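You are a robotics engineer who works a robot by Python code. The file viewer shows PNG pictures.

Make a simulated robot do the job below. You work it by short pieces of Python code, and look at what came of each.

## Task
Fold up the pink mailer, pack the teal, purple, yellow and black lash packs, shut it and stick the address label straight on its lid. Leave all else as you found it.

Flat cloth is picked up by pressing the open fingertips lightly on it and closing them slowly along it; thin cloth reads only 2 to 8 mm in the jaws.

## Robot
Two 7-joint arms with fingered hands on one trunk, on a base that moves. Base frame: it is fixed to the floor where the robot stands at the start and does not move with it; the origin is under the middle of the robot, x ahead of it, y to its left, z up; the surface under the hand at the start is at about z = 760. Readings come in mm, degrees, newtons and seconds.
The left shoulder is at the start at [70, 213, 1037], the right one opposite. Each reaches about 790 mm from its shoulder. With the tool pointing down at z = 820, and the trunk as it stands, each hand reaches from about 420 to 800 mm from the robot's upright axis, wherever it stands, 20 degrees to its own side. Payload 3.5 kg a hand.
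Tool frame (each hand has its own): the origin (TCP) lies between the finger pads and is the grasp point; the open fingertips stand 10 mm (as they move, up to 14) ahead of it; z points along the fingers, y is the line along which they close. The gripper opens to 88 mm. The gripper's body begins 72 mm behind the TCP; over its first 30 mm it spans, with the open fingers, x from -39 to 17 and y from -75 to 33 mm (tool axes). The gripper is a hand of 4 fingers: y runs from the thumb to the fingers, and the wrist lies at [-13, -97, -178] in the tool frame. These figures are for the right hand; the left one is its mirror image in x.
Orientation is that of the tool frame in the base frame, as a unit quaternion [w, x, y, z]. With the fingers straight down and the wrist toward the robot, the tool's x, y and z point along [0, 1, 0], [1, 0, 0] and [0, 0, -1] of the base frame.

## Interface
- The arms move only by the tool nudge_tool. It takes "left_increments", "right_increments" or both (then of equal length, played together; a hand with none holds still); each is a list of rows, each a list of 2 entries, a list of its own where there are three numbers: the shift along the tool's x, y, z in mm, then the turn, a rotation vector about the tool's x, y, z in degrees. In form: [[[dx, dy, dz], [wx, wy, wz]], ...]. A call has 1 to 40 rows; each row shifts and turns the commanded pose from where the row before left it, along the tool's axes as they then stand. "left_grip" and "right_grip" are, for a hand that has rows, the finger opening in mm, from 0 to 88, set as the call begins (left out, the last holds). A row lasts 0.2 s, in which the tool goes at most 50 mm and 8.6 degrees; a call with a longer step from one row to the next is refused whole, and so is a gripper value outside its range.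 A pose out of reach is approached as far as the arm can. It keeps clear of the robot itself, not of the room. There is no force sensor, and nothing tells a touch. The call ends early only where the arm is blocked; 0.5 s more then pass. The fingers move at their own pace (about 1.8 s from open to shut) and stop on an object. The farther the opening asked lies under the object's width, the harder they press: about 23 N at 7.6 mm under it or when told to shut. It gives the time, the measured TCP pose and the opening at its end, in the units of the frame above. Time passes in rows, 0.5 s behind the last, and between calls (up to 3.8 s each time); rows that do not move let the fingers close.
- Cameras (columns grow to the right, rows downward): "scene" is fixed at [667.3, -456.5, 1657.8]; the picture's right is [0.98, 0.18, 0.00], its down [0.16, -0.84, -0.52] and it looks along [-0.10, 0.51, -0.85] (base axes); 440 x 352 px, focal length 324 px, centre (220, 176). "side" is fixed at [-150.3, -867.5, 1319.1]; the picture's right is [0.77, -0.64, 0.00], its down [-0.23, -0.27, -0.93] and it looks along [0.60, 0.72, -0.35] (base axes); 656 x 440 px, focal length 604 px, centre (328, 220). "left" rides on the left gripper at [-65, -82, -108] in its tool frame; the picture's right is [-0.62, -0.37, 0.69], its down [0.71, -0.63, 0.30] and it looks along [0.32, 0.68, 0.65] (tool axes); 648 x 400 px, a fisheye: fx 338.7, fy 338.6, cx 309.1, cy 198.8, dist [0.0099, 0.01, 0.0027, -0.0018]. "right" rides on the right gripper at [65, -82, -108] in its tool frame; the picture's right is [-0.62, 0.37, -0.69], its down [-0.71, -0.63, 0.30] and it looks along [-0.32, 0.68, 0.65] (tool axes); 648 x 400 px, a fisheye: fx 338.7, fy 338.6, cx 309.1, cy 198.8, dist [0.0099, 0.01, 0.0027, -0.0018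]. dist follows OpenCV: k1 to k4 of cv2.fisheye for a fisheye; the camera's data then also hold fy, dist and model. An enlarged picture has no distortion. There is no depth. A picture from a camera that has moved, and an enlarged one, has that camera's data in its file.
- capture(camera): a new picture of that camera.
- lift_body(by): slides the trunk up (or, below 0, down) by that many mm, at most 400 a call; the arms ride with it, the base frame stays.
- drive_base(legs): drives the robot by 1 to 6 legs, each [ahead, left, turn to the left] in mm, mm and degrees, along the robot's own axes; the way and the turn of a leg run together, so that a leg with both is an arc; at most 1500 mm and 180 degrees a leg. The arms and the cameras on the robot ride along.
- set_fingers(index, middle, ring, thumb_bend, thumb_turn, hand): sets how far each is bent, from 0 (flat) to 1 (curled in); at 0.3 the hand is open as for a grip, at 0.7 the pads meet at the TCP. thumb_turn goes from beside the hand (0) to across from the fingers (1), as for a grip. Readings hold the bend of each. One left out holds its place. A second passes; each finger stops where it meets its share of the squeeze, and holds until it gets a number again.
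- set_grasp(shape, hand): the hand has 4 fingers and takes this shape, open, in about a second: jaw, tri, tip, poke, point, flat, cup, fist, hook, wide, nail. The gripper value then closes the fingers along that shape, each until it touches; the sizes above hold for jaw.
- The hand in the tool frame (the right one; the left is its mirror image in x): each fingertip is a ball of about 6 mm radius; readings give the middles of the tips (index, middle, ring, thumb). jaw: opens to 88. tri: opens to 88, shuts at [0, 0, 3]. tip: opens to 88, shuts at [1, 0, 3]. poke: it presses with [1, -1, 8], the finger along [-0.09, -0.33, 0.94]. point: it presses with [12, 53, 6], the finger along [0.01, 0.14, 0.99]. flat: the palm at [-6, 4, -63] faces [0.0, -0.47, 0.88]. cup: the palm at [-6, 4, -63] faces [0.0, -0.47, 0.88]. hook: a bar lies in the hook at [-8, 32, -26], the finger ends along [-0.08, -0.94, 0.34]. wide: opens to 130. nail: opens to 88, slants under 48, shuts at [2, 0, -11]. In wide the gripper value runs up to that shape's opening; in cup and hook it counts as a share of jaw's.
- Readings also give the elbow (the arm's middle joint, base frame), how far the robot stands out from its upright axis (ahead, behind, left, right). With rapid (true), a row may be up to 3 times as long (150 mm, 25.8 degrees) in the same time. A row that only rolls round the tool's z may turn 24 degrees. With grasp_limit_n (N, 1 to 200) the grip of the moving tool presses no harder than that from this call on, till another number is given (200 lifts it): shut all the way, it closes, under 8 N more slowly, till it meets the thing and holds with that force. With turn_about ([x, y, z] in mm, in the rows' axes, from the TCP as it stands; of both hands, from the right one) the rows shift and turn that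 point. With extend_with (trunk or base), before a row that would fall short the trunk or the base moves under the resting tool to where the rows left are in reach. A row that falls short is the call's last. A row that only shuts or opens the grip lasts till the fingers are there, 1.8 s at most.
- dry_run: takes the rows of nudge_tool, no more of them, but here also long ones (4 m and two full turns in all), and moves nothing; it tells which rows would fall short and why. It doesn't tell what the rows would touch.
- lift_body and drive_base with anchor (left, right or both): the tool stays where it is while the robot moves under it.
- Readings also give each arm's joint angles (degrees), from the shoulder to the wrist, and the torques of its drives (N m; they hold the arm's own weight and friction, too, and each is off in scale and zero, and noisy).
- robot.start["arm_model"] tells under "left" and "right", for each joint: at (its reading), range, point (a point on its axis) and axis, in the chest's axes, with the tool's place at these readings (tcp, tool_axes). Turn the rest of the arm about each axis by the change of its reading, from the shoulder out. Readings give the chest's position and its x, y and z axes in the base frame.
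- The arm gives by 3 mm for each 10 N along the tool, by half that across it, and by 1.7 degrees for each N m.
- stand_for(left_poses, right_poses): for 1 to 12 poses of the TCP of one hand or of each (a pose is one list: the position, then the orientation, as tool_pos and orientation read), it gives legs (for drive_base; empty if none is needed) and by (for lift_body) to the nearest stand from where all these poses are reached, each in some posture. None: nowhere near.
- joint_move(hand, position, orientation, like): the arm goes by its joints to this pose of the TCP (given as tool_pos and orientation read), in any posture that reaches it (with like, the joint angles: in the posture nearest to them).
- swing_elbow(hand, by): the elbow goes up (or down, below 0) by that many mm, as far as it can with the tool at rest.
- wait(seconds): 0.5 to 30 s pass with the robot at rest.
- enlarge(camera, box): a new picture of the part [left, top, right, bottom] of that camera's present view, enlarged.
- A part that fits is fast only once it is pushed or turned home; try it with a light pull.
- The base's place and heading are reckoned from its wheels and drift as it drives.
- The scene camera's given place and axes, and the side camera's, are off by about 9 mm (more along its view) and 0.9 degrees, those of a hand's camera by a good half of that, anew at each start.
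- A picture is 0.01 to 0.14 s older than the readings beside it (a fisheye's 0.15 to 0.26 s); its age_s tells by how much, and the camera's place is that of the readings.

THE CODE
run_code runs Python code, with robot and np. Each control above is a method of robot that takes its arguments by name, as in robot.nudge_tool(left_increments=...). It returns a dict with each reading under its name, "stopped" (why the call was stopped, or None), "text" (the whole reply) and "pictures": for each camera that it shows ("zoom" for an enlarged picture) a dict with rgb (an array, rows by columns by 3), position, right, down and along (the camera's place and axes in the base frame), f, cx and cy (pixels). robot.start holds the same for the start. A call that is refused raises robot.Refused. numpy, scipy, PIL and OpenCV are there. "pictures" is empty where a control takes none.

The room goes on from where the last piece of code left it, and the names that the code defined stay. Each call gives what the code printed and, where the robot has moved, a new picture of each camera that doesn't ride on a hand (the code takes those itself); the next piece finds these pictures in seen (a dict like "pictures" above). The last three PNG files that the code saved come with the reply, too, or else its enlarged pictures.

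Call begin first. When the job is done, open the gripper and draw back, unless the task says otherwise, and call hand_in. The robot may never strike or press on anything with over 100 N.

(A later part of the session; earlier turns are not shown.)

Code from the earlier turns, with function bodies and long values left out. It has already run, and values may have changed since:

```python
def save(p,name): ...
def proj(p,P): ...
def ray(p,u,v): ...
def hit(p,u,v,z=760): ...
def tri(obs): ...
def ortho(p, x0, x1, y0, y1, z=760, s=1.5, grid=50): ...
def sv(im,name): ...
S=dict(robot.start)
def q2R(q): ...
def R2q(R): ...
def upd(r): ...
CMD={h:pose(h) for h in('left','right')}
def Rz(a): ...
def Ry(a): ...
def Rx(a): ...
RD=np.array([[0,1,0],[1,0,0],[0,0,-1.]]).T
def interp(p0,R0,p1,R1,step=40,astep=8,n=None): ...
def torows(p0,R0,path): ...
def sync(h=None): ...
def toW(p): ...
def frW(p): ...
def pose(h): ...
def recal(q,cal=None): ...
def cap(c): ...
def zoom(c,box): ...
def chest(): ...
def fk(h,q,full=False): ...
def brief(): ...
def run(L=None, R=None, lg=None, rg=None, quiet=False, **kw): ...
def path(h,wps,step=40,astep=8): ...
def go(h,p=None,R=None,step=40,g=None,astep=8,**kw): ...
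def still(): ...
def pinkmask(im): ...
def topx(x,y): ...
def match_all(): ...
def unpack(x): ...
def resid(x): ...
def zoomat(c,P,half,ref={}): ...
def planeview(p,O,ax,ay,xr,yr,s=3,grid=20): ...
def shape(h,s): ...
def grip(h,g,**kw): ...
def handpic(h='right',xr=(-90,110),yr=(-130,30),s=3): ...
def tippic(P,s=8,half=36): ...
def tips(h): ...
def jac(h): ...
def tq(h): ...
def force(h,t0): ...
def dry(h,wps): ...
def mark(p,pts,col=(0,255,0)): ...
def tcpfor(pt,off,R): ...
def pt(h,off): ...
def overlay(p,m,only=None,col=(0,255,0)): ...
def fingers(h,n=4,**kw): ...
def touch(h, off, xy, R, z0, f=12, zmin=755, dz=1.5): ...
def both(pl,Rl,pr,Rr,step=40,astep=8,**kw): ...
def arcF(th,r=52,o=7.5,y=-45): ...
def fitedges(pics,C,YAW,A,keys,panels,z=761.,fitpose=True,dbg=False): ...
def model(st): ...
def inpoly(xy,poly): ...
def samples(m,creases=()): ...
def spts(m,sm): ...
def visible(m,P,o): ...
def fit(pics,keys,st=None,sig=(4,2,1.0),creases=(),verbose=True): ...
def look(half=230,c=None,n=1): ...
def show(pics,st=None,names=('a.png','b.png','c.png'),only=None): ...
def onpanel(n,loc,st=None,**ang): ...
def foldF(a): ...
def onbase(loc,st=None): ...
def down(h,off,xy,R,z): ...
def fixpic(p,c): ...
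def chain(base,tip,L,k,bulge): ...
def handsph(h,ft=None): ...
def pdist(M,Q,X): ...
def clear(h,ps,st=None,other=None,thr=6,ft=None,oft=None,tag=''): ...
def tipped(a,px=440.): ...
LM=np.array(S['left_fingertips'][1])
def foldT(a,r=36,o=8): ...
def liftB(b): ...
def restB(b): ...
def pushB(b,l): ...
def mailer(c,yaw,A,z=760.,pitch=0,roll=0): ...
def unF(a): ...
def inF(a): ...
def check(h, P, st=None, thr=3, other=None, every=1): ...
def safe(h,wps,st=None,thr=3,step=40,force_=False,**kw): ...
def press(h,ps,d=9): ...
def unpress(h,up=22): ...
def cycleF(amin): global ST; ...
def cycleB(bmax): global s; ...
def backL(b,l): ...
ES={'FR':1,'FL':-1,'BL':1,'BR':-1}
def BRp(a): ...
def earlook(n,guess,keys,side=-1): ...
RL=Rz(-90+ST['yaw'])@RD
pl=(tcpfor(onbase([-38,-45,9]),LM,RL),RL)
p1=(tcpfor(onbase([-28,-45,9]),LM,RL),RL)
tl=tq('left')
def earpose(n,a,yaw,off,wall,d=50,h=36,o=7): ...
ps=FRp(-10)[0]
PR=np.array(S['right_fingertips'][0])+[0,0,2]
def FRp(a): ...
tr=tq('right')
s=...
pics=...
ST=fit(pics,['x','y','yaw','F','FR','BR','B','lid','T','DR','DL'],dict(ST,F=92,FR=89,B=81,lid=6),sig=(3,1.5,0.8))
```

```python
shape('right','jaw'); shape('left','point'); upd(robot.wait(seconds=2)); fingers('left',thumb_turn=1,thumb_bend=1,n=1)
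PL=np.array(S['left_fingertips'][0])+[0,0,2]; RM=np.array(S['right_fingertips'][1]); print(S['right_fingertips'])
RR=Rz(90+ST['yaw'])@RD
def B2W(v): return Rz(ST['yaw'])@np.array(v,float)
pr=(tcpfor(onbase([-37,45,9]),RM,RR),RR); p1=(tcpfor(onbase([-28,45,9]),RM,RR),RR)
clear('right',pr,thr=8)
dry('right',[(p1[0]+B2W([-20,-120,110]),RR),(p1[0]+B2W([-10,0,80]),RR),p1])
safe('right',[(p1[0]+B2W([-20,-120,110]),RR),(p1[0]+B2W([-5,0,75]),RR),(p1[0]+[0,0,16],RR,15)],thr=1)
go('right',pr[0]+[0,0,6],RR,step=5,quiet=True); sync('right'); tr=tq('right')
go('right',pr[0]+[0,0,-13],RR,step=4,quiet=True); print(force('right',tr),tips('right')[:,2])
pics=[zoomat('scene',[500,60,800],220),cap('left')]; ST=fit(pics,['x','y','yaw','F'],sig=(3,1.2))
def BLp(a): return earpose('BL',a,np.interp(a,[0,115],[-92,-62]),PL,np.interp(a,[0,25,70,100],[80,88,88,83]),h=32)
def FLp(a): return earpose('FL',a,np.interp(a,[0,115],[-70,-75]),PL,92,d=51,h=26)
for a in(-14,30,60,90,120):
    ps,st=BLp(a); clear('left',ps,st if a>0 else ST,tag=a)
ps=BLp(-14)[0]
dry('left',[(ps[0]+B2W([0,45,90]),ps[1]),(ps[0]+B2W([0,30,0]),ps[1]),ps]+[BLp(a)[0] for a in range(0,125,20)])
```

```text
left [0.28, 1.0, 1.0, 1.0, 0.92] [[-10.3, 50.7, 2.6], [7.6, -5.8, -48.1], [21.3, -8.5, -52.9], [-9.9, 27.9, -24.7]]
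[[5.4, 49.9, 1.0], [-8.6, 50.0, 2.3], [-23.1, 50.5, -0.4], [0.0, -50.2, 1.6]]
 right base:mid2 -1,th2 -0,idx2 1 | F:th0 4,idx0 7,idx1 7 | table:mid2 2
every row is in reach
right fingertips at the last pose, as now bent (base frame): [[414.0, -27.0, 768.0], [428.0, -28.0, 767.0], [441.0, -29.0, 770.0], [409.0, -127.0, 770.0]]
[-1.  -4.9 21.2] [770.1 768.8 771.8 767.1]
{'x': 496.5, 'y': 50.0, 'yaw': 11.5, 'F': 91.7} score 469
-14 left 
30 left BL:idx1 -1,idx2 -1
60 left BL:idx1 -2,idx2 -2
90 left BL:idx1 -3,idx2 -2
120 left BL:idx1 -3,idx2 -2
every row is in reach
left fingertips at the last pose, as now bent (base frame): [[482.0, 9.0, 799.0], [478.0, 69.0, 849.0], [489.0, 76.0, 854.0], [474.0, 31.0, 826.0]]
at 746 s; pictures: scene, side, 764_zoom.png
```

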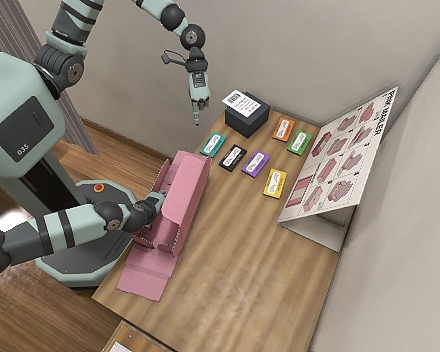

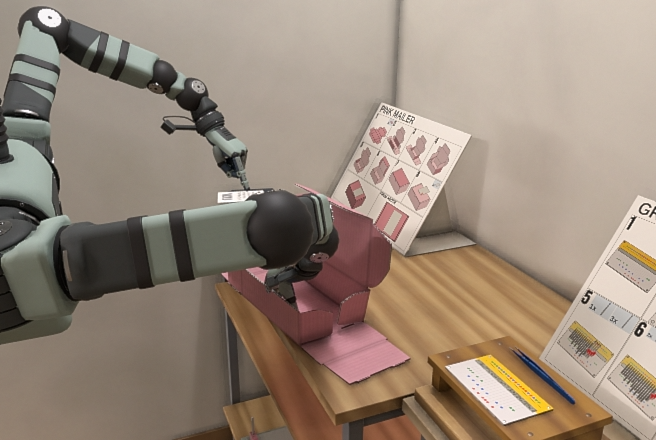

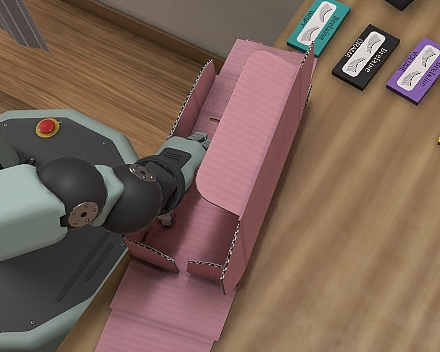

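```python
pr=(tcpfor(onbase([-42,45,9]),RM,RR),RR)
go('right',CMD['right'][0]+[0,0,17],step=5,quiet=True); go('right',pr[0]+[0,0,4],RR,step=3,quiet=True); go('right',pr[0]+[0,0,-15],RR,step=4,quiet=True); print(force('right',tr))
safe('left',[(ps[0]+B2W([0,45,90]),ps[1]),(ps[0]+B2W([0,30,0]),ps[1],25),(ps[0],ps[1],10)]); sync('left')
def earlookL(n,guess,keys):
    c=onbase([0,100,35]); pics=[zoomat('scene',c,150),cap('left'),cap('right')]
    return pics,fit(pics,keys,dict(ST,**guess),sig=(6,3,1.2))
ok=True
for a0,a1 in((-8,46),(52,88),(94,123)):
    run(L=[BLp(a)[0] for a in list(range(a0,a1,6))+[a1]],quiet=True); print(a1,S['left_fingertips'][0])
    pics,s=earlookL('BL',dict(BL=a1-3,B=BLp(a1)[1]['B']),['x','y','yaw','B','BL','F'])
    if abs(s['yaw']-ST['yaw'])>2 or s['BL']<a1-14: ok=False; break
show(pics[1:],s)
if ok:
    run(L=[BLp(a)[0] for a in range(116,63,-7)],quiet=True); go('left',CMD['left'][0]+B2W([-10,55,50]),quiet=True); still()
    pics,s=earlookL('BL',dict(BL=87,B=81),['x','y','yaw','B','BL','F']); show(pics[1:2],s)
```

```text
[-1.3 -4.3 25. ]
46 [-10.1, 51.2, 2.1]
{'x': 494.1, 'y': 50.6, 'yaw': 11.3, 'B': 89.6, 'BL': 48.0, 'F': 103.4} score 520
88 [-11.1, 50.1, 1.8]
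{'x': 496.5, 'y': 50.7, 'yaw': 11.6, 'B': 87.4, 'BL': 91.2, 'F': 90.8} score 509
123 [-11.1, 50.1, 1.8]
{'x': 496.8, 'y': 51.2, 'yaw': 11.5, 'B': 84.5, 'BL': 117.8, 'F': 90.7} score 509
{'x': 497.1, 'y': 50.5, 'yaw': 11.5, 'B': 83.6, 'BL': 91.7, 'F': 90.3} score 565
at 772 s; pictures: scene, side, b.png, a.png
```

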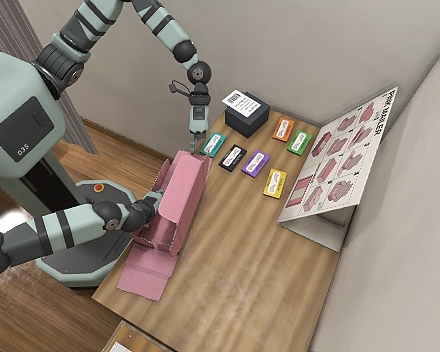

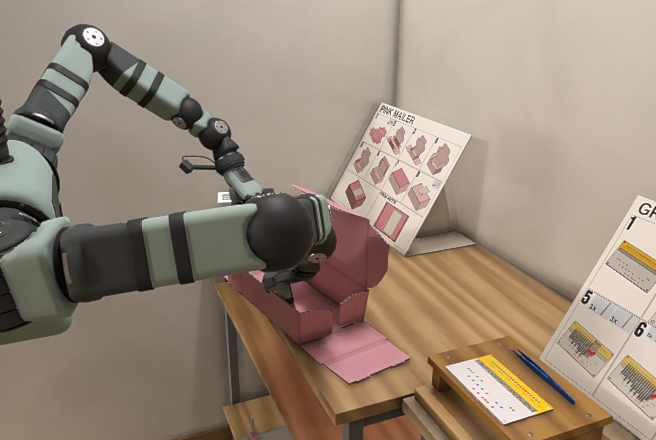

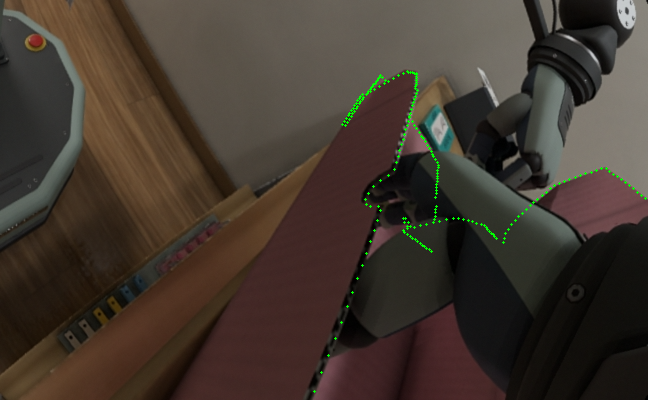

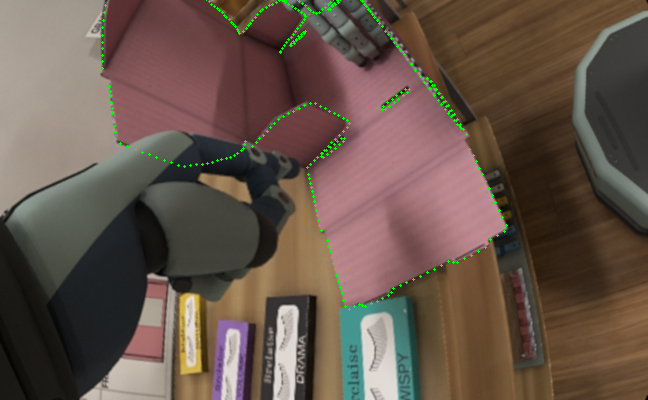

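```python
ST=dict(s)
def FLp(a): return earpose('FL',a,np.interp(a,[0,115],[-76,-78]),PL,91,d=51,h=26)
for a in(-22,30,60,90,120):
    ps,st=FLp(a); clear('left',ps,st if a>0 else ST,tag=a)
ps=FLp(-20)[0]
dry('left',[(ps[0]+B2W([0,40,80]),ps[1]),ps]+[FLp(a)[0] for a in range(0,125,20)])
safe('left',[(ps[0]+B2W([0,40,80]),ps[1]),(ps[0],ps[1],15)]); sync('left')
ok=True
for a0,a1 in((-14,40),(46,82),(88,120)):
    run(L=[FLp(a)[0] for a in list(range(a0,a1,6))+[a1]],quiet=True); print(a1,S['left_fingertips'][0])
    pics,s=earlookL('FL',dict(FL=a1-3,F=92),['x','y','yaw','FL','F'])
    if abs(s['yaw']-ST['yaw'])>2 or s['FL']<a1-14: ok=False; break
show(pics[1:2],s,names=['b.png'])
if ok:
    run(L=[FLp(a)[0] for a in range(113,63,-7)],quiet=True); go('left',CMD['left'][0]+B2W([20,55,70]),quiet=True); still()
    pics,s=earlookL('FL',dict(FL=87,F=90),['x','y','yaw','B','BL','F','FL']); show(pics[1:2],s)
```

```text
-22 left 
30 left FL:idx1 -5,idx2 -4
60 left FL:idx1 -6,idx2 -5
90 left FL:idx1 -5,idx2 -5
120 left FL:idx1 -4,idx2 -3 | HANDS idx1-rng0 24
every row is in reach
left fingertips at the last pose, as now bent (base frame): [[439.0, 11.0, 789.0], [452.0, 71.0, 838.0], [464.0, 74.0, 843.0], [438.0, 35.0, 816.0]]
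40 [-12.0, 51.0, 1.9]
{'x': 496.9, 'y': 50.7, 'yaw': 11.5, 'FL': 40.9, 'F': 91.4} score 499
82 [-12.2, 51.1, 2.1]
{'x': 497.1, 'y': 51.0, 'yaw': 11.4, 'FL': 84.4, 'F': 91.1} score 438
120 [-12.2, 51.1, 2.1]
{'x': 496.7, 'y': 51.4, 'yaw': 11.4, 'FL': 132.4, 'F': 109.4} score 441
{'x': 496.9, 'y': 51.1, 'yaw': 11.6, 'B': 83.6, 'BL': 90.9, 'F': 102.5, 'FL': 95.6} score 511
at 792 s; pictures: scene, side, b.png, a.png
```

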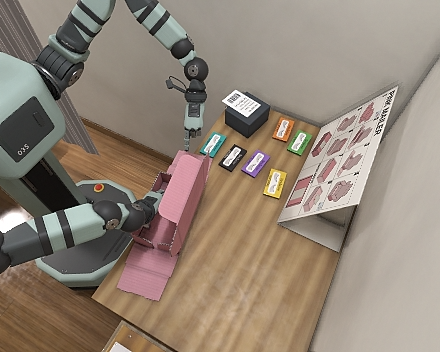

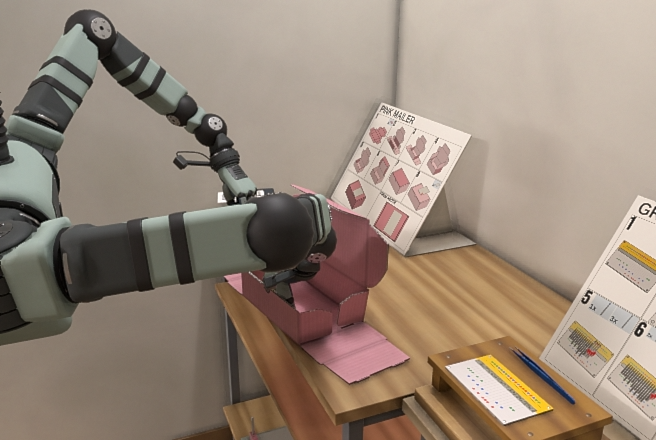

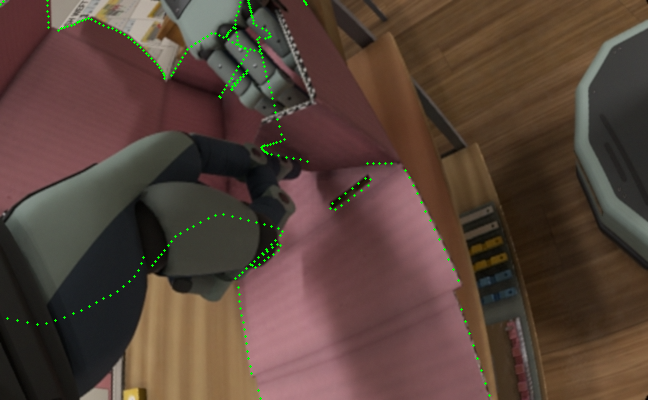

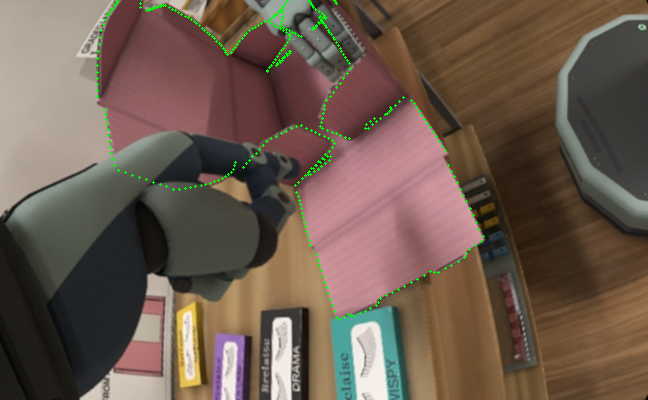

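```python
go('left',[470,300,900],Rz(-80)@RD,quiet=True); still()
pl_=cap('left'); c=onbase([0,100,30])
pics=[zoomat('scene',c,110),zoomat('left',c,95),pl_]
ST=fit(pics,['x','y','yaw','B','BL','F','FL','lid','DL'],dict(ST,F=91,FL=91,BL=91,B=83),sig=(1.5,0.8)); show(pics[1:2])
pc=zoom('scene',[195,75,325,180]); ps=zoom('side',[205,175,385,290]); save(pc,'b.png'); save(ps,'c.png')
```

```text
{'x': 497.1, 'y': 51.2, 'yaw': 11.5, 'B': 82.0, 'BL': 88.7, 'F': 91.1, 'FL': 88.8, 'lid': 6.2, 'DL': -3.1} score 576
at 798 s; pictures: scene, side, a.png, b.png, c.png
```

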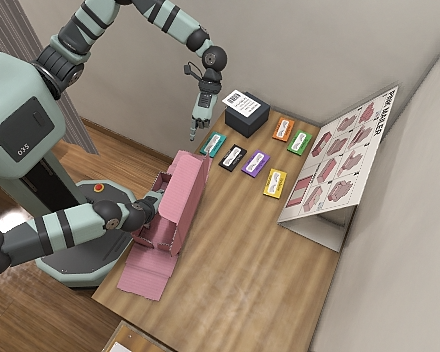

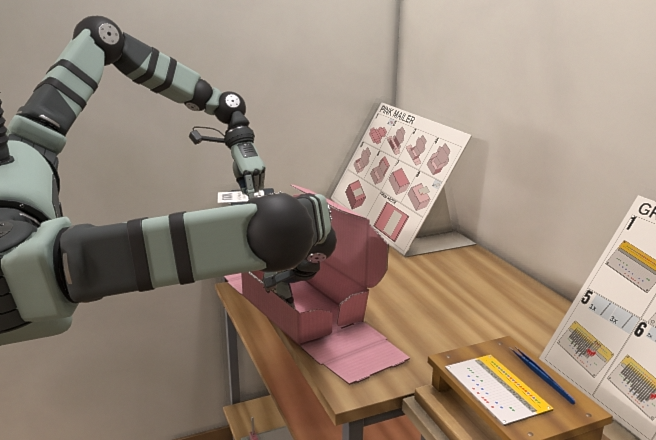

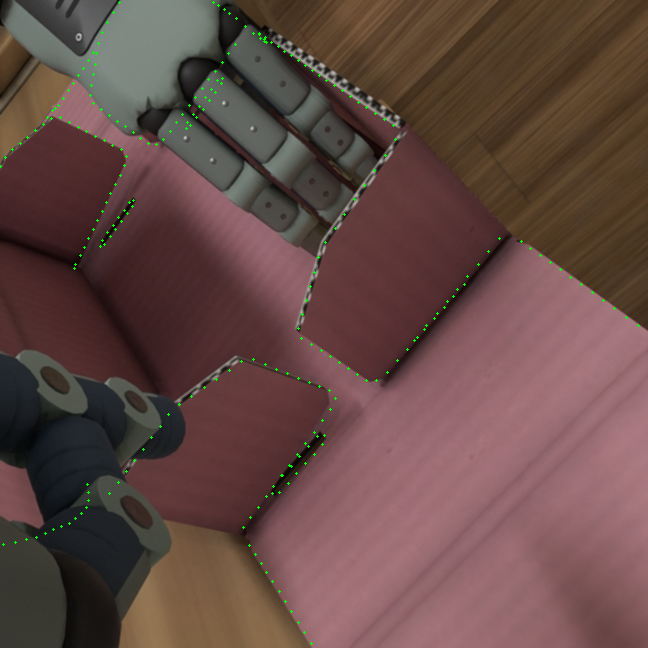

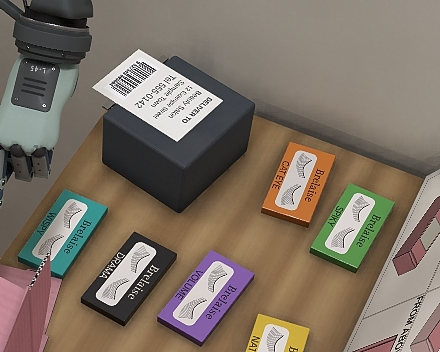

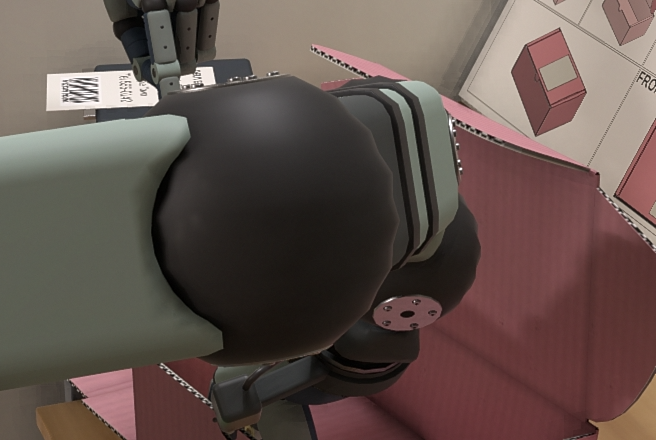

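```python
print(tri([(pc,93,86),(ps,47,111)]),tri([(pc,137,49),(ps,47,74)]),tri([(pc,222,103),(ps,214,67)]))
LZ=tri([(pc,93,86),(ps,47,111)])[0][2]
print('block top',[hit(pc,u,v,LZ) for u,v in((103,112),(181,166),(256,102),(172,55))],'label',[hit(pc,u,v,LZ) for u,v in((93,86),(137,49),(222,103),(181,141))])
Rn=Rz(-112+ST['yaw'])@RD
def nudgeB(b): return (tcpfor(onpanel('B',[50,88,-7],B=b),PL,Rn),Rn),dict(ST,B=max(b,82))
for b in(70,82,93): clear('left',*nudgeB(b),tag=b,thr=8)
p0=nudgeB(70)[0]
dry('left',[(p0[0]+B2W([10,90,50]),Rn),p0,nudgeB(93)[0]])
```

```text
(array([446. , 484.5, 832.6]), [0.46352033231966255, 0.4620976713956]) (array([462.6, 553.8, 834.5]), [0.0834119573241966, 0.07371683488628011]) (array([574.5, 525.3, 834.2]), [0.6204844509730734, 0.6192865072816847])
block top [array([471.8, 457.2, 832.6]), array([573.5, 429. , 832.6]), array([605. , 544.1, 832.6]), array([498.8, 565.2, 832.6])] label [array([445.6, 485. , 832.6]), array([461.8, 555.7, 832.6]), array([574.6, 526.3, 832.6]), array([559.4, 458.9, 832.6])]
70 left B:idx1 6,idx2 7 | lid:idx1 6,idx2 7
82 left B:idx1 -3,idx2 -2 | lid:idx1 -4,idx2 -3,idx0 -1 | DL:idx0 2,idx1 4,palm 4
93 left B:idx2 -1,idx1 0 | lid:idx1 -0,idx2 0,idx0 7 | DL:idx1 6,idx2 6
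every row is in reach
left fingertips at the last pose, as now bent (base frame): [[527.0, 6.0, 811.0], [571.0, 49.0, 860.0], [583.0, 45.0, 865.0], [540.0, 26.0, 838.0]]
at 800 s; pictures: scene, side
```

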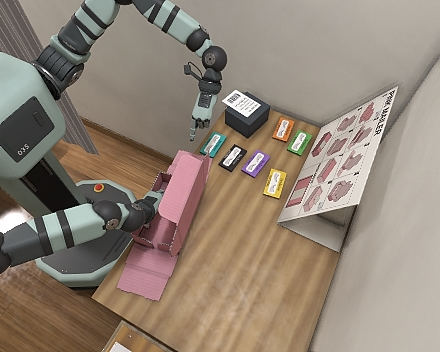

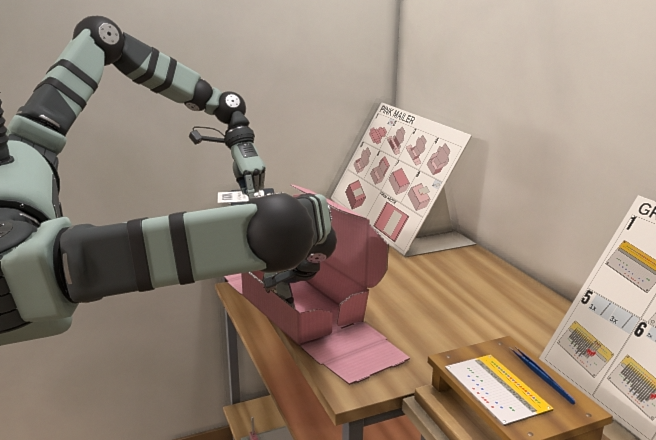

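```python
safe('left',[(p0[0]+B2W([0,120,90]),Rn),(p0[0]+B2W([8,60,5]),Rn),(p0[0],Rn,15)]); sync('left')
run(L=[nudgeB(b)[0] for b in (75,80,84,87,90,92)],quiet=True); print(S['left_fingertips'][0])
run(L=[nudgeB(b)[0] for b in (88,84,78,70)],quiet=True)
safe('left',[(p0[0]+B2W([8,70,10]),Rn),(p0[0]+B2W([-10,130,90]),Rn),([470,300,900],Rz(-80)@RD)],st=dict(ST,B=87)); still()
pics=[zoomat('scene',c,130),zoomat('left',c,95),cap('left')]
ST=fit(pics,['x','y','yaw','B','BL','F','FL','lid','DL'],dict(ST,B=87),sig=(2,1.2,0.8)); show(pics[1:2])
shape('left','nail'); grip('left',46); fingers('left',index=0,middle=0,ring=0,n=5)
```

```text
[-10.4, 51.0, 2.1]
{'x': 495.2, 'y': 51.7, 'yaw': 11.4, 'B': 84.1, 'BL': 88.5, 'F': 90.9, 'FL': 87.7, 'lid': 6.2, 'DL': -2.4} score 542
left [0.0, 0.0, 0.01, 0.38, 1.0] [[-9.8, 80.5, -20.2], [9.1, 88.9, -17.7], [27.6, 81.8, -19.7], [0.3, -30.1, -11.7]]
at 823 s; pictures: scene, side, a.png
```

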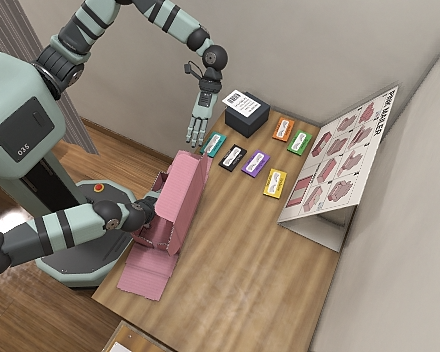

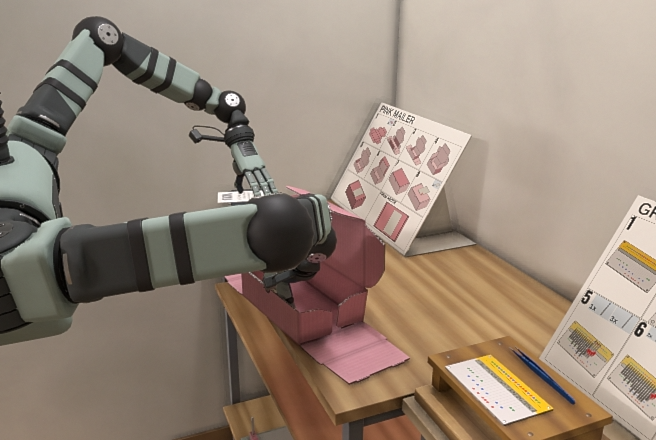

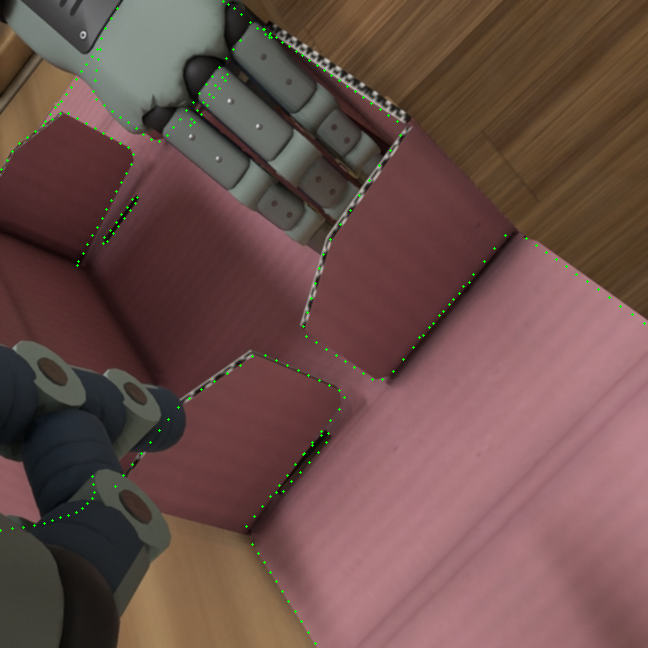

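```python
TL=np.array(S['left_fingertips'][3])+[0,0,2]
unpress('right',19)
RR=Rz(90+ST['yaw'])@RD
pr=(tcpfor(onbase([-18,12,9]),RM,RR),RR); clear('right',pr,thr=8)
safe('right',[(CMD['right'][0]+B2W([8,0,0]),RR,6),(pr[0]+[0,0,10],RR,12)],thr=-3); press('right',pr,d=14)
pics=[zoomat('scene',c,150),cap('left')]; ST=fit(pics,['x','y','yaw'],sig=(2,1))
RT=Rz(-90+ST['yaw'])@Ry(-20)@RD
def sideL(o,i,r=None):
    r=np.interp(o,[0,12,30],[54.5,54,49]) if r is None else r
    st=dict(ST,OL=o,IL=i); return (tcpfor(onpanel('IL',[r,32,-7.5],st),TL,RT),RT),st
for o,i in((0,0),(20,10),(50,14),(75,14),(90,14),(90,40)): clear('left',*sideL(o,i),tag=(o,i),thr=8)
p0=sideL(0,0)[0]; print(p0[0]+RT@TL)
dry('left',[(p0[0]+B2W([0,28,90]),RT),(p0[0]+B2W([0,28,-5]),RT),p0]+[sideL(o,14)[0] for o in (20,40,60,80,90)]+[sideL(90,40)[0]])
```

```text
right base:mid2 -2,idx2 1,th2 1 | table:mid2 0
right press [-0.6 -3.2 24.7] [769.2 768.5 771.1 766.2]
{'x': 496.0, 'y': 50.9, 'yaw': 11.2} score 416
(0, 0) left FL:mid2 8 | IL:th2 -2,th1 -2 | table:th2 -12
(20, 10) left IL:th2 -0,th1 3
(50, 14) left IL:th2 -0
(75, 14) left IL:th2 -0
(90, 14) left IL:th2 -0
(90, 40) left IL:th2 -0
[419.4 272.2 752.5]
every row is in reach
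left fingertips at the last pose, as now bent (base frame): [[405.0, -88.0, 921.0], [423.0, -99.0, 921.0], [441.0, -93.0, 921.0], [425.0, 11.0, 874.0]]
at 830 s; pictures: scene, side, 843_zoom.png
```

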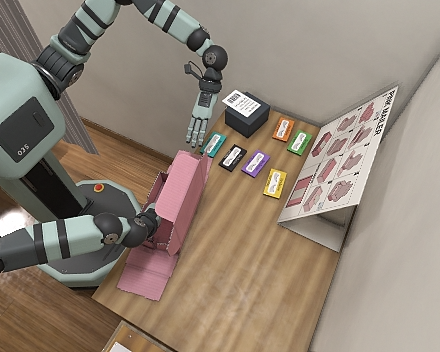

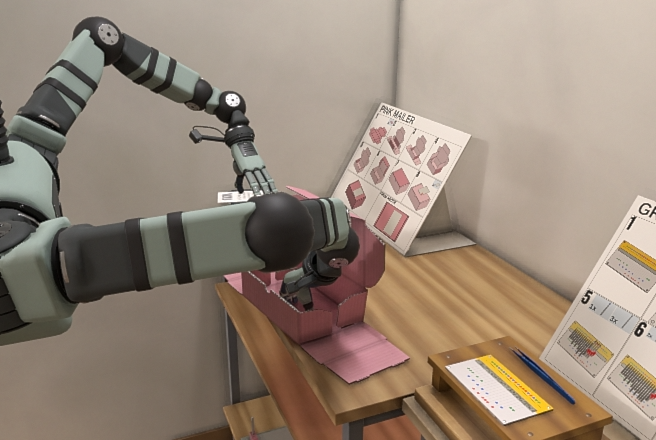

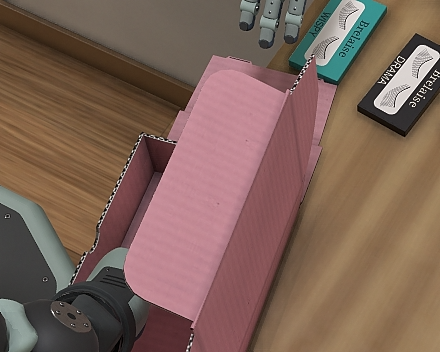

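```python
run(L=path('left',[(p0[0]+B2W([0,28,100]),RT),(p0[0]+B2W([0,28,20]),RT,20)]),quiet=True); sync('left')
run(L=path('left',[(p0[0]+B2W([0,28,-5]),RT,12),(p0[0]+B2W([0,1,-5]),RT,7)]),quiet=True); tl=tq('left')
run(L=[sideL(o,min(14,0.6*o))[0] for o in range(0,67,3)],quiet=True); print(S['left_fingertips'][3],pose('left')[0]-CMD['left'][0])
def lookL(guess,keys,sig=(6,3,1.2)):
    c=onbase([0,105,55]); pics=[zoomat('scene',c,140),zoomat('left',c,110),cap('left'),cap('right')]
    return pics,fit(pics,keys,dict(ST,**guess),sig=sig)
pics,s=lookL(dict(OL=66,IL=14),['x','y','yaw','OL','IL']); show(pics[1:],s,names=['a.png','b.png','c.png'])
```

```text
[-0.8, -30.8, -11.1] [ 1.4  0.4 -0.4]
{'x': 495.9, 'y': 51.4, 'yaw': 11.3, 'OL': 65.5, 'IL': 14.8} score 768
at 841 s; pictures: scene, side, a.png, b.png, c.png
```

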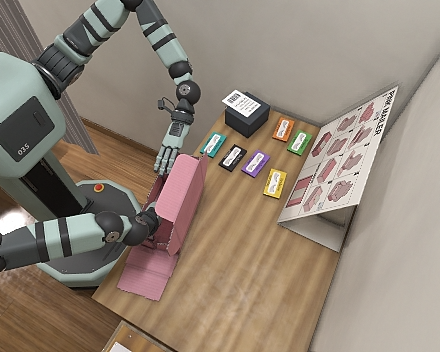

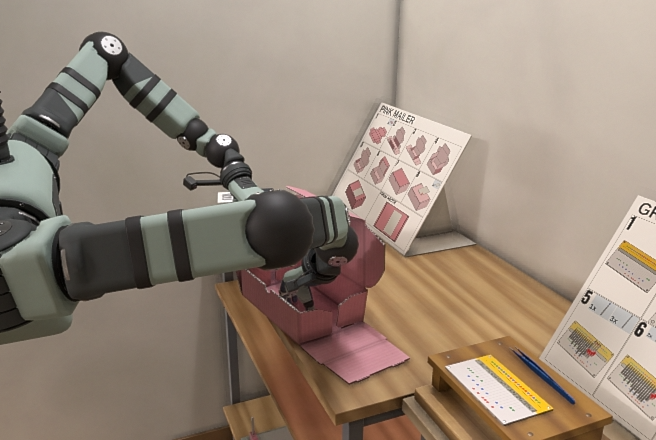

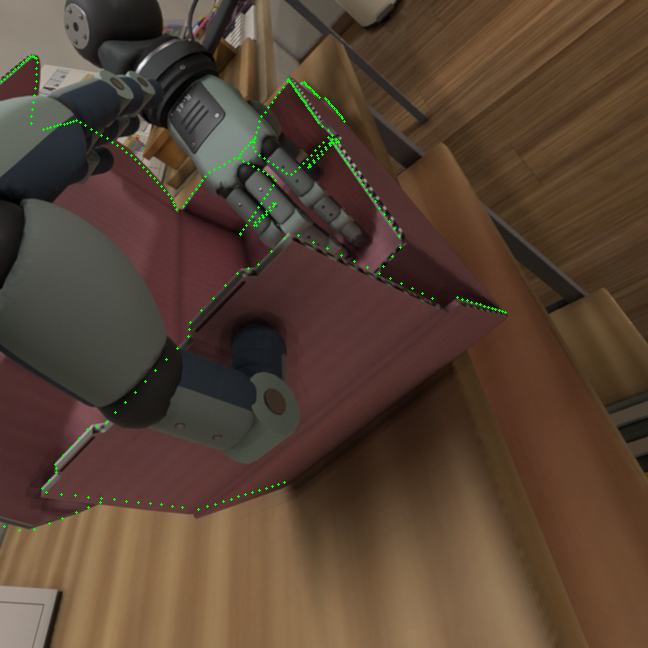

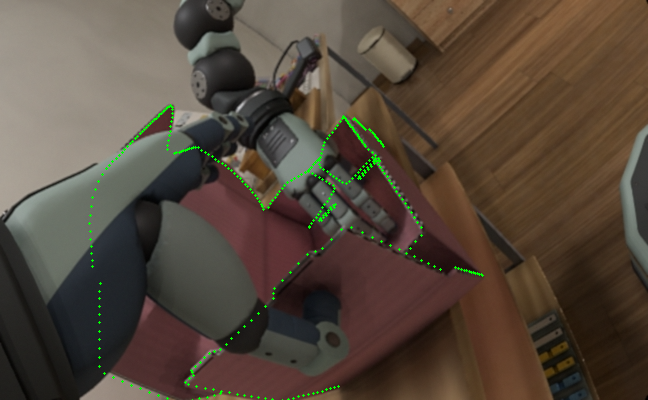

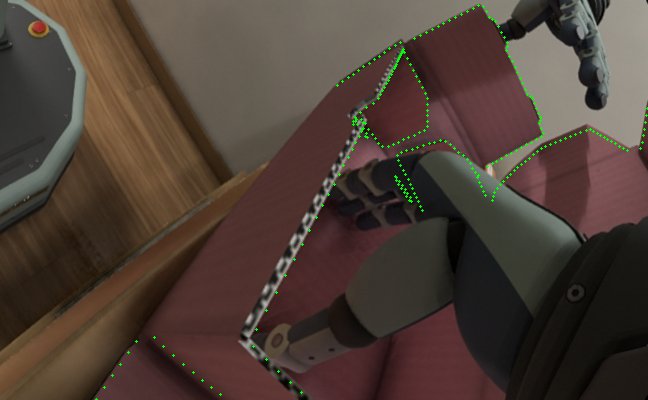

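```python
run(L=[sideL(o,14)[0] for o in range(69,91,3)]+[sideL(90,i)[0] for i in range(18,61,6)],quiet=True); print(S['left_fingertips'][3],pose('left')[0]-CMD['left'][0])
pics,s=lookL(dict(OL=90,IL=58),['x','y','yaw','OL','IL','DL','lid','B'],sig=(4,2,1)); show(pics[1:2],s,names=['a.png'])
save(zoomat('right',onbase([30,95,75]),70),'b.png'); save(zoomat('left',onbase([-62,104,62]),20),'c.png')
```

```text
[-0.8, -30.8, -11.1] [1.5 1.6 1.1]
{'x': 496.8, 'y': 52.1, 'yaw': 11.3, 'OL': 91.3, 'IL': 58.5, 'DL': -1.6, 'lid': 7.1, 'B': 84.1} score 634
at 849 s; pictures: scene, side, a.png, b.png, c.png
```

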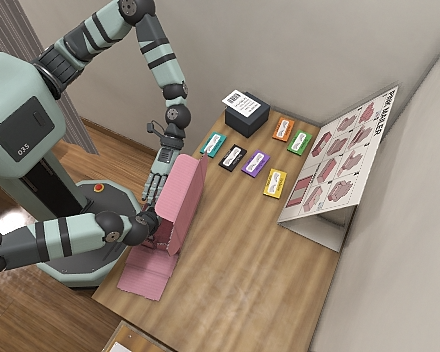

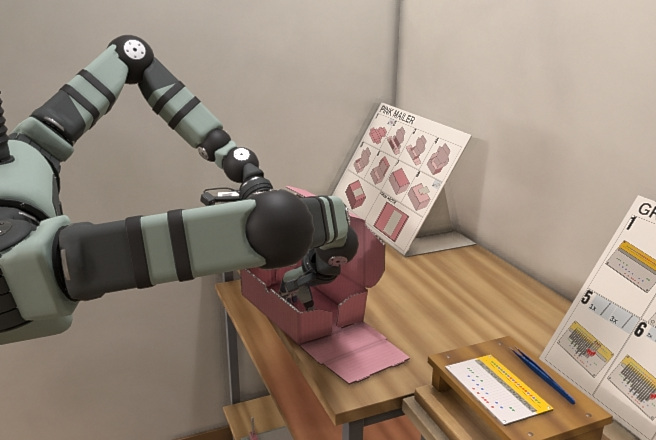

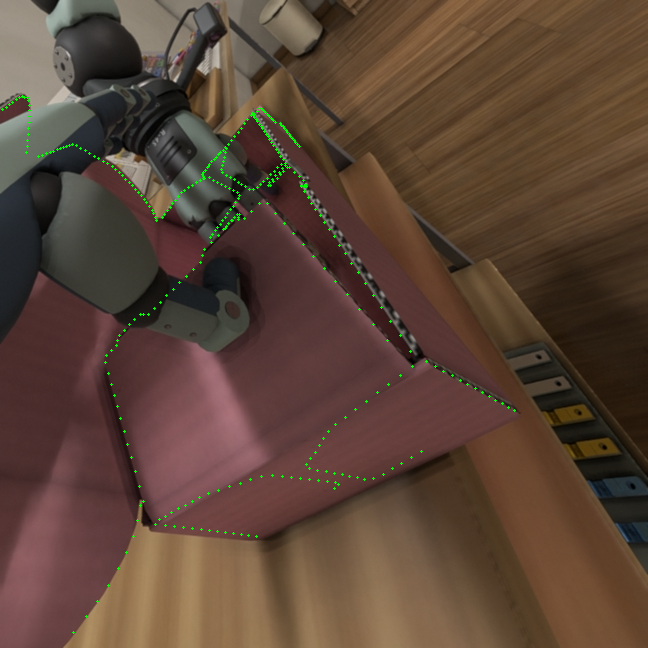

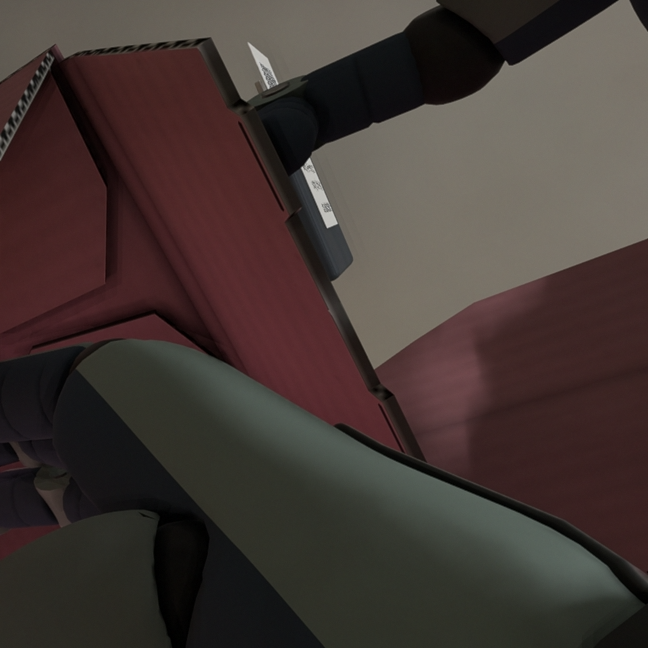

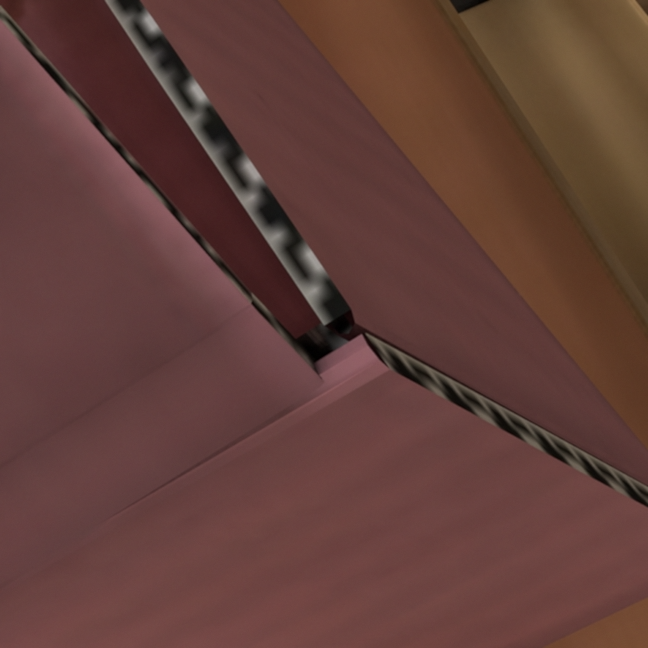

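```python
ST.update(x=s['x'],y=s['y'],yaw=s['yaw'])
for i in(70,85,100): clear('left',*sideL(90,i),tag=i,thr=8)
imax=max(i for i in range(60,101,5) if 'HANDS' not in check('left',[sideL(90,i)[0]]))
print(imax)
run(L=[sideL(90,i)[0] for i in range(65,imax+1,5)],quiet=True)
pics,s=lookL(dict(OL=90,IL=imax-2),['OL','IL','dL'],sig=(4,2,1))
run(L=[sideL(o,i)[0] for o,i in zip(np.linspace(90,50,12),np.linspace(imax,max(0,imax-65),12))],quiet=True)
go('left',CMD['left'][0]+B2W([0,30,40]),quiet=True); still()
pics,s=lookL(dict(OL=64,IL=imax-40),['x','y','yaw','OL','IL'],sig=(10,6,3,1.2)); show(pics[1:2]+pics[3:],s)
```

```text
70 left IL:th2 -1 | HANDS mid2-ring 2
85 left IL:th2 -1,th1 4 | HANDS mid2-ring -4
100 left IL:th2 -1,th1 -0 | HANDS mid2-ring 0
Traceback (most recent call last):
  File "code84", line 4, in <module>
    imax=max(i for i in range(60,101,5) if 'HANDS' not in check('left',[sideL(90,i)[0]]))
ValueError: max() iterable argument is empty
at 849 s; pictures: none, as the robot has not moved
```

```python
run(L=[sideL(o,i)[0] for o,i in zip(np.linspace(88,48,12),np.linspace(55,5,12))],quiet=True)
go('left',CMD['left'][0]+B2W([0,30,40]),quiet=True); still()
pics,s=lookL(dict(OL=62,IL=25),['x','y','yaw','OL','IL'],sig=(10,6,3,1.2)); show(pics[1:2]+pics[3:],s)
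shape('left','jaw'); upd(robot.wait(seconds=2)); print(S['left_fingertips'])
```

```text
{'x': 496.6, 'y': 51.5, 'yaw': 11.5, 'OL': 77.7, 'IL': 68.9} score 619
[[-5.0, 49.0, 2.5], [9.4, 49.7, 3.7], [22.3, 49.8, 0.1], [-0.2, -50.0, 1.1]]
at 861 s; pictures: scene, side, a.png, b.png
```

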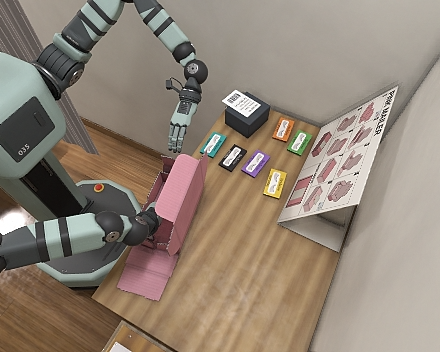

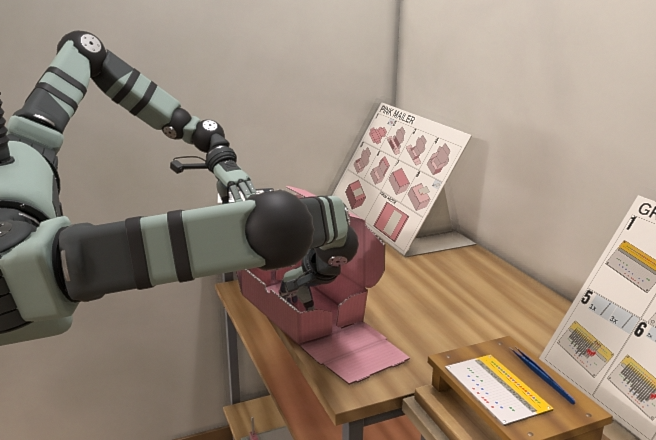

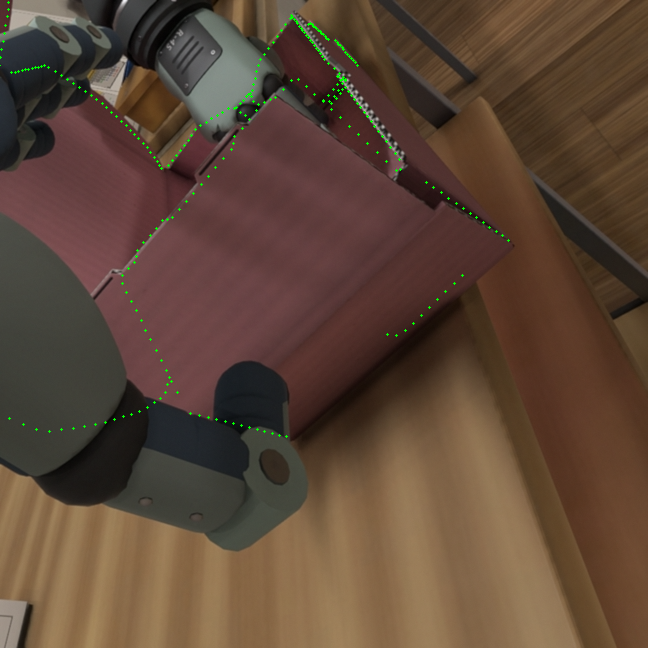

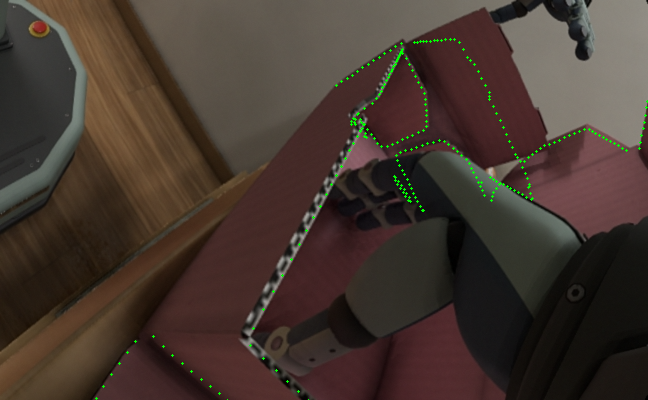

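```python
s=fit(pics,['OL','IL'],dict(ST,OL=63,IL=22),sig=(3,1.2)); ST.update(OL=s['OL'],IL=s['IL'])
def rollpose(side,o,i,w,pitch,r,xo=-6,off=7.5):
    n='I'+side; sg=1 if side=='L' else -1; st=dict(ST); st['O'+side]=o; st[n]=i
    R=Rz(-90*sg+ST['yaw'])@Ry(-pitch)@RD
    f=onpanel(n,[r,-xo*sg,-off],st)
    return (tcpfor(f,[9*sg,w/2+6,5],R),R),st
seqA=[(52,12),(62,20),(72,20),(82,20),(90,22),(90,34),(90,46),(90,58),(90,70),(90,80),(90,88)]
PA=[rollpose('L',o,i,88,18,np.interp(i,[20,88],[52,46])) for o,i in seqA]
for (ps,st),k in zip(PA,seqA): clear('left',ps,st if k[0]>60 else ST,tag=k,thr=6)
p0=PA[0][0]
dry('left',[(p0[0]+B2W([0,15,20]),p0[1])]+[a[0] for a in PA])
```

```text
{'OL': 66.9, 'IL': 35.7} score 732
(52, 12) left 
(62, 20) left IL:mid2 -2,mid1 -1,rng2 -0
(72, 20) left IL:mid2 -0,idx2 1,rng2 1
(82, 20) left IL:mid2 -0,idx2 1,rng2 2
(90, 22) left IL:mid2 -0,idx2 1,rng2 2
(90, 34) left IL:mid2 -0,idx2 1,rng2 2
(90, 46) left IL:mid2 -0,idx2 1,rng2 3
(90, 58) left IL:mid2 -1,idx2 1,rng2 3
(90, 70) left IL:mid2 -1,idx2 1,rng2 3
(90, 80) left IL:mid2 -1,idx2 0,rng2 3
(90, 88) left IL:mid2 -1,idx2 0,rng2 3
every row is in reach
left fingertips at the last pose, as now bent (base frame): [[438.0, -11.0, 840.0], [452.0, -14.0, 838.0], [466.0, -14.0, 842.0], [453.0, 83.0, 810.0]]
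at 863 s; pictures: scene, side
```

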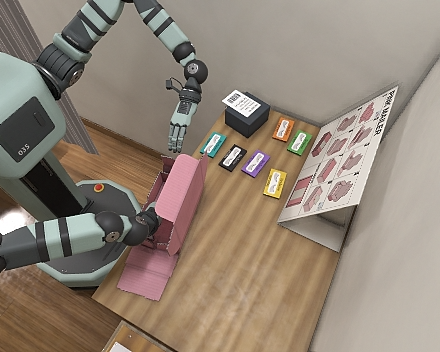

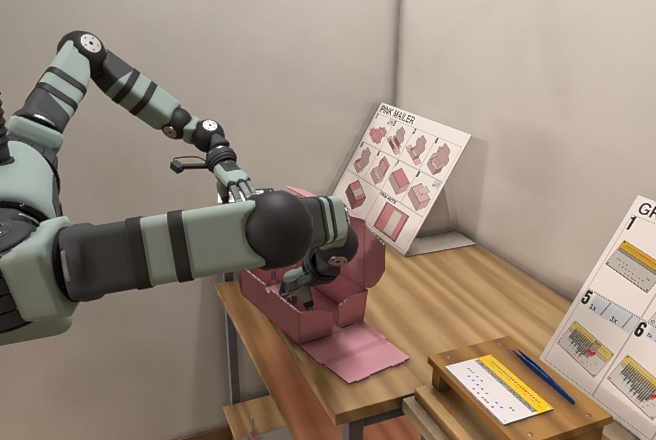

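```python
seqA=[(56,26),(62,31),(67,36),(72,39),(77,42),(82,45),(86,48),(90,52),(90,60),(90,68),(90,75),(90,82),(90,88)]
PA=[rollpose('L',o,i,88,18,np.interp(i,[30,88],[50,45])) for o,i in seqA]
p0=PA[0][0]
safe('left',[(p0[0]+B2W([0,22,18]),p0[1],20),(p0[0],p0[1],10)]); sync('left')
run(L=[a[0] for a in PA],quiet=True); print(S['left_fingertips'],pose('left')[0]-CMD['left'][0])
def wfor(side,i,pitch,r):
    sg=1 if side=='L' else -1
    f=onpanel('I'+side,[r,0,-7.5],dict(ST,x=0,y=0,yaw=0,**{'O'+side:90,'I'+side:i}))
    return (114.5-f[1]*sg)/np.cos(np.radians(pitch))-12
w=wfor('L',88,18,45); print(w)
ps=rollpose('L',90,88,w,18,45)[0]
# close while keeping the fingertips in place
run(L=interp(*CMD['left'],*ps,n=4)+[ps]*2,lg=float(w),quiet=True); print(S['left_fingertips'],S['left_grip_width'])
pics,s=lookL(dict(OL=90,IL=87),['x','y','yaw','OL','IL'],sig=(3,1.2)); show(pics[1:2]+pics[3:],s)
```

```text
[[-5.0, 49.0, 2.5], [8.9, 51.5, 2.6], [22.3, 49.8, 0.1], [-0.2, -50.0, 1.1]] [-1.2 -1.3  0. ]
46.75443809692898
[[-4.4, 25.1, 2.5], [9.4, 29.2, 3.0], [24.0, 25.6, 0.0], [-0.4, -28.0, 3.2]] 41.8
{'x': 496.8, 'y': 50.1, 'yaw': 11.6, 'OL': 89.7, 'IL': 87.0} score 633
at 872 s; pictures: scene, side, a.png, b.png
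```

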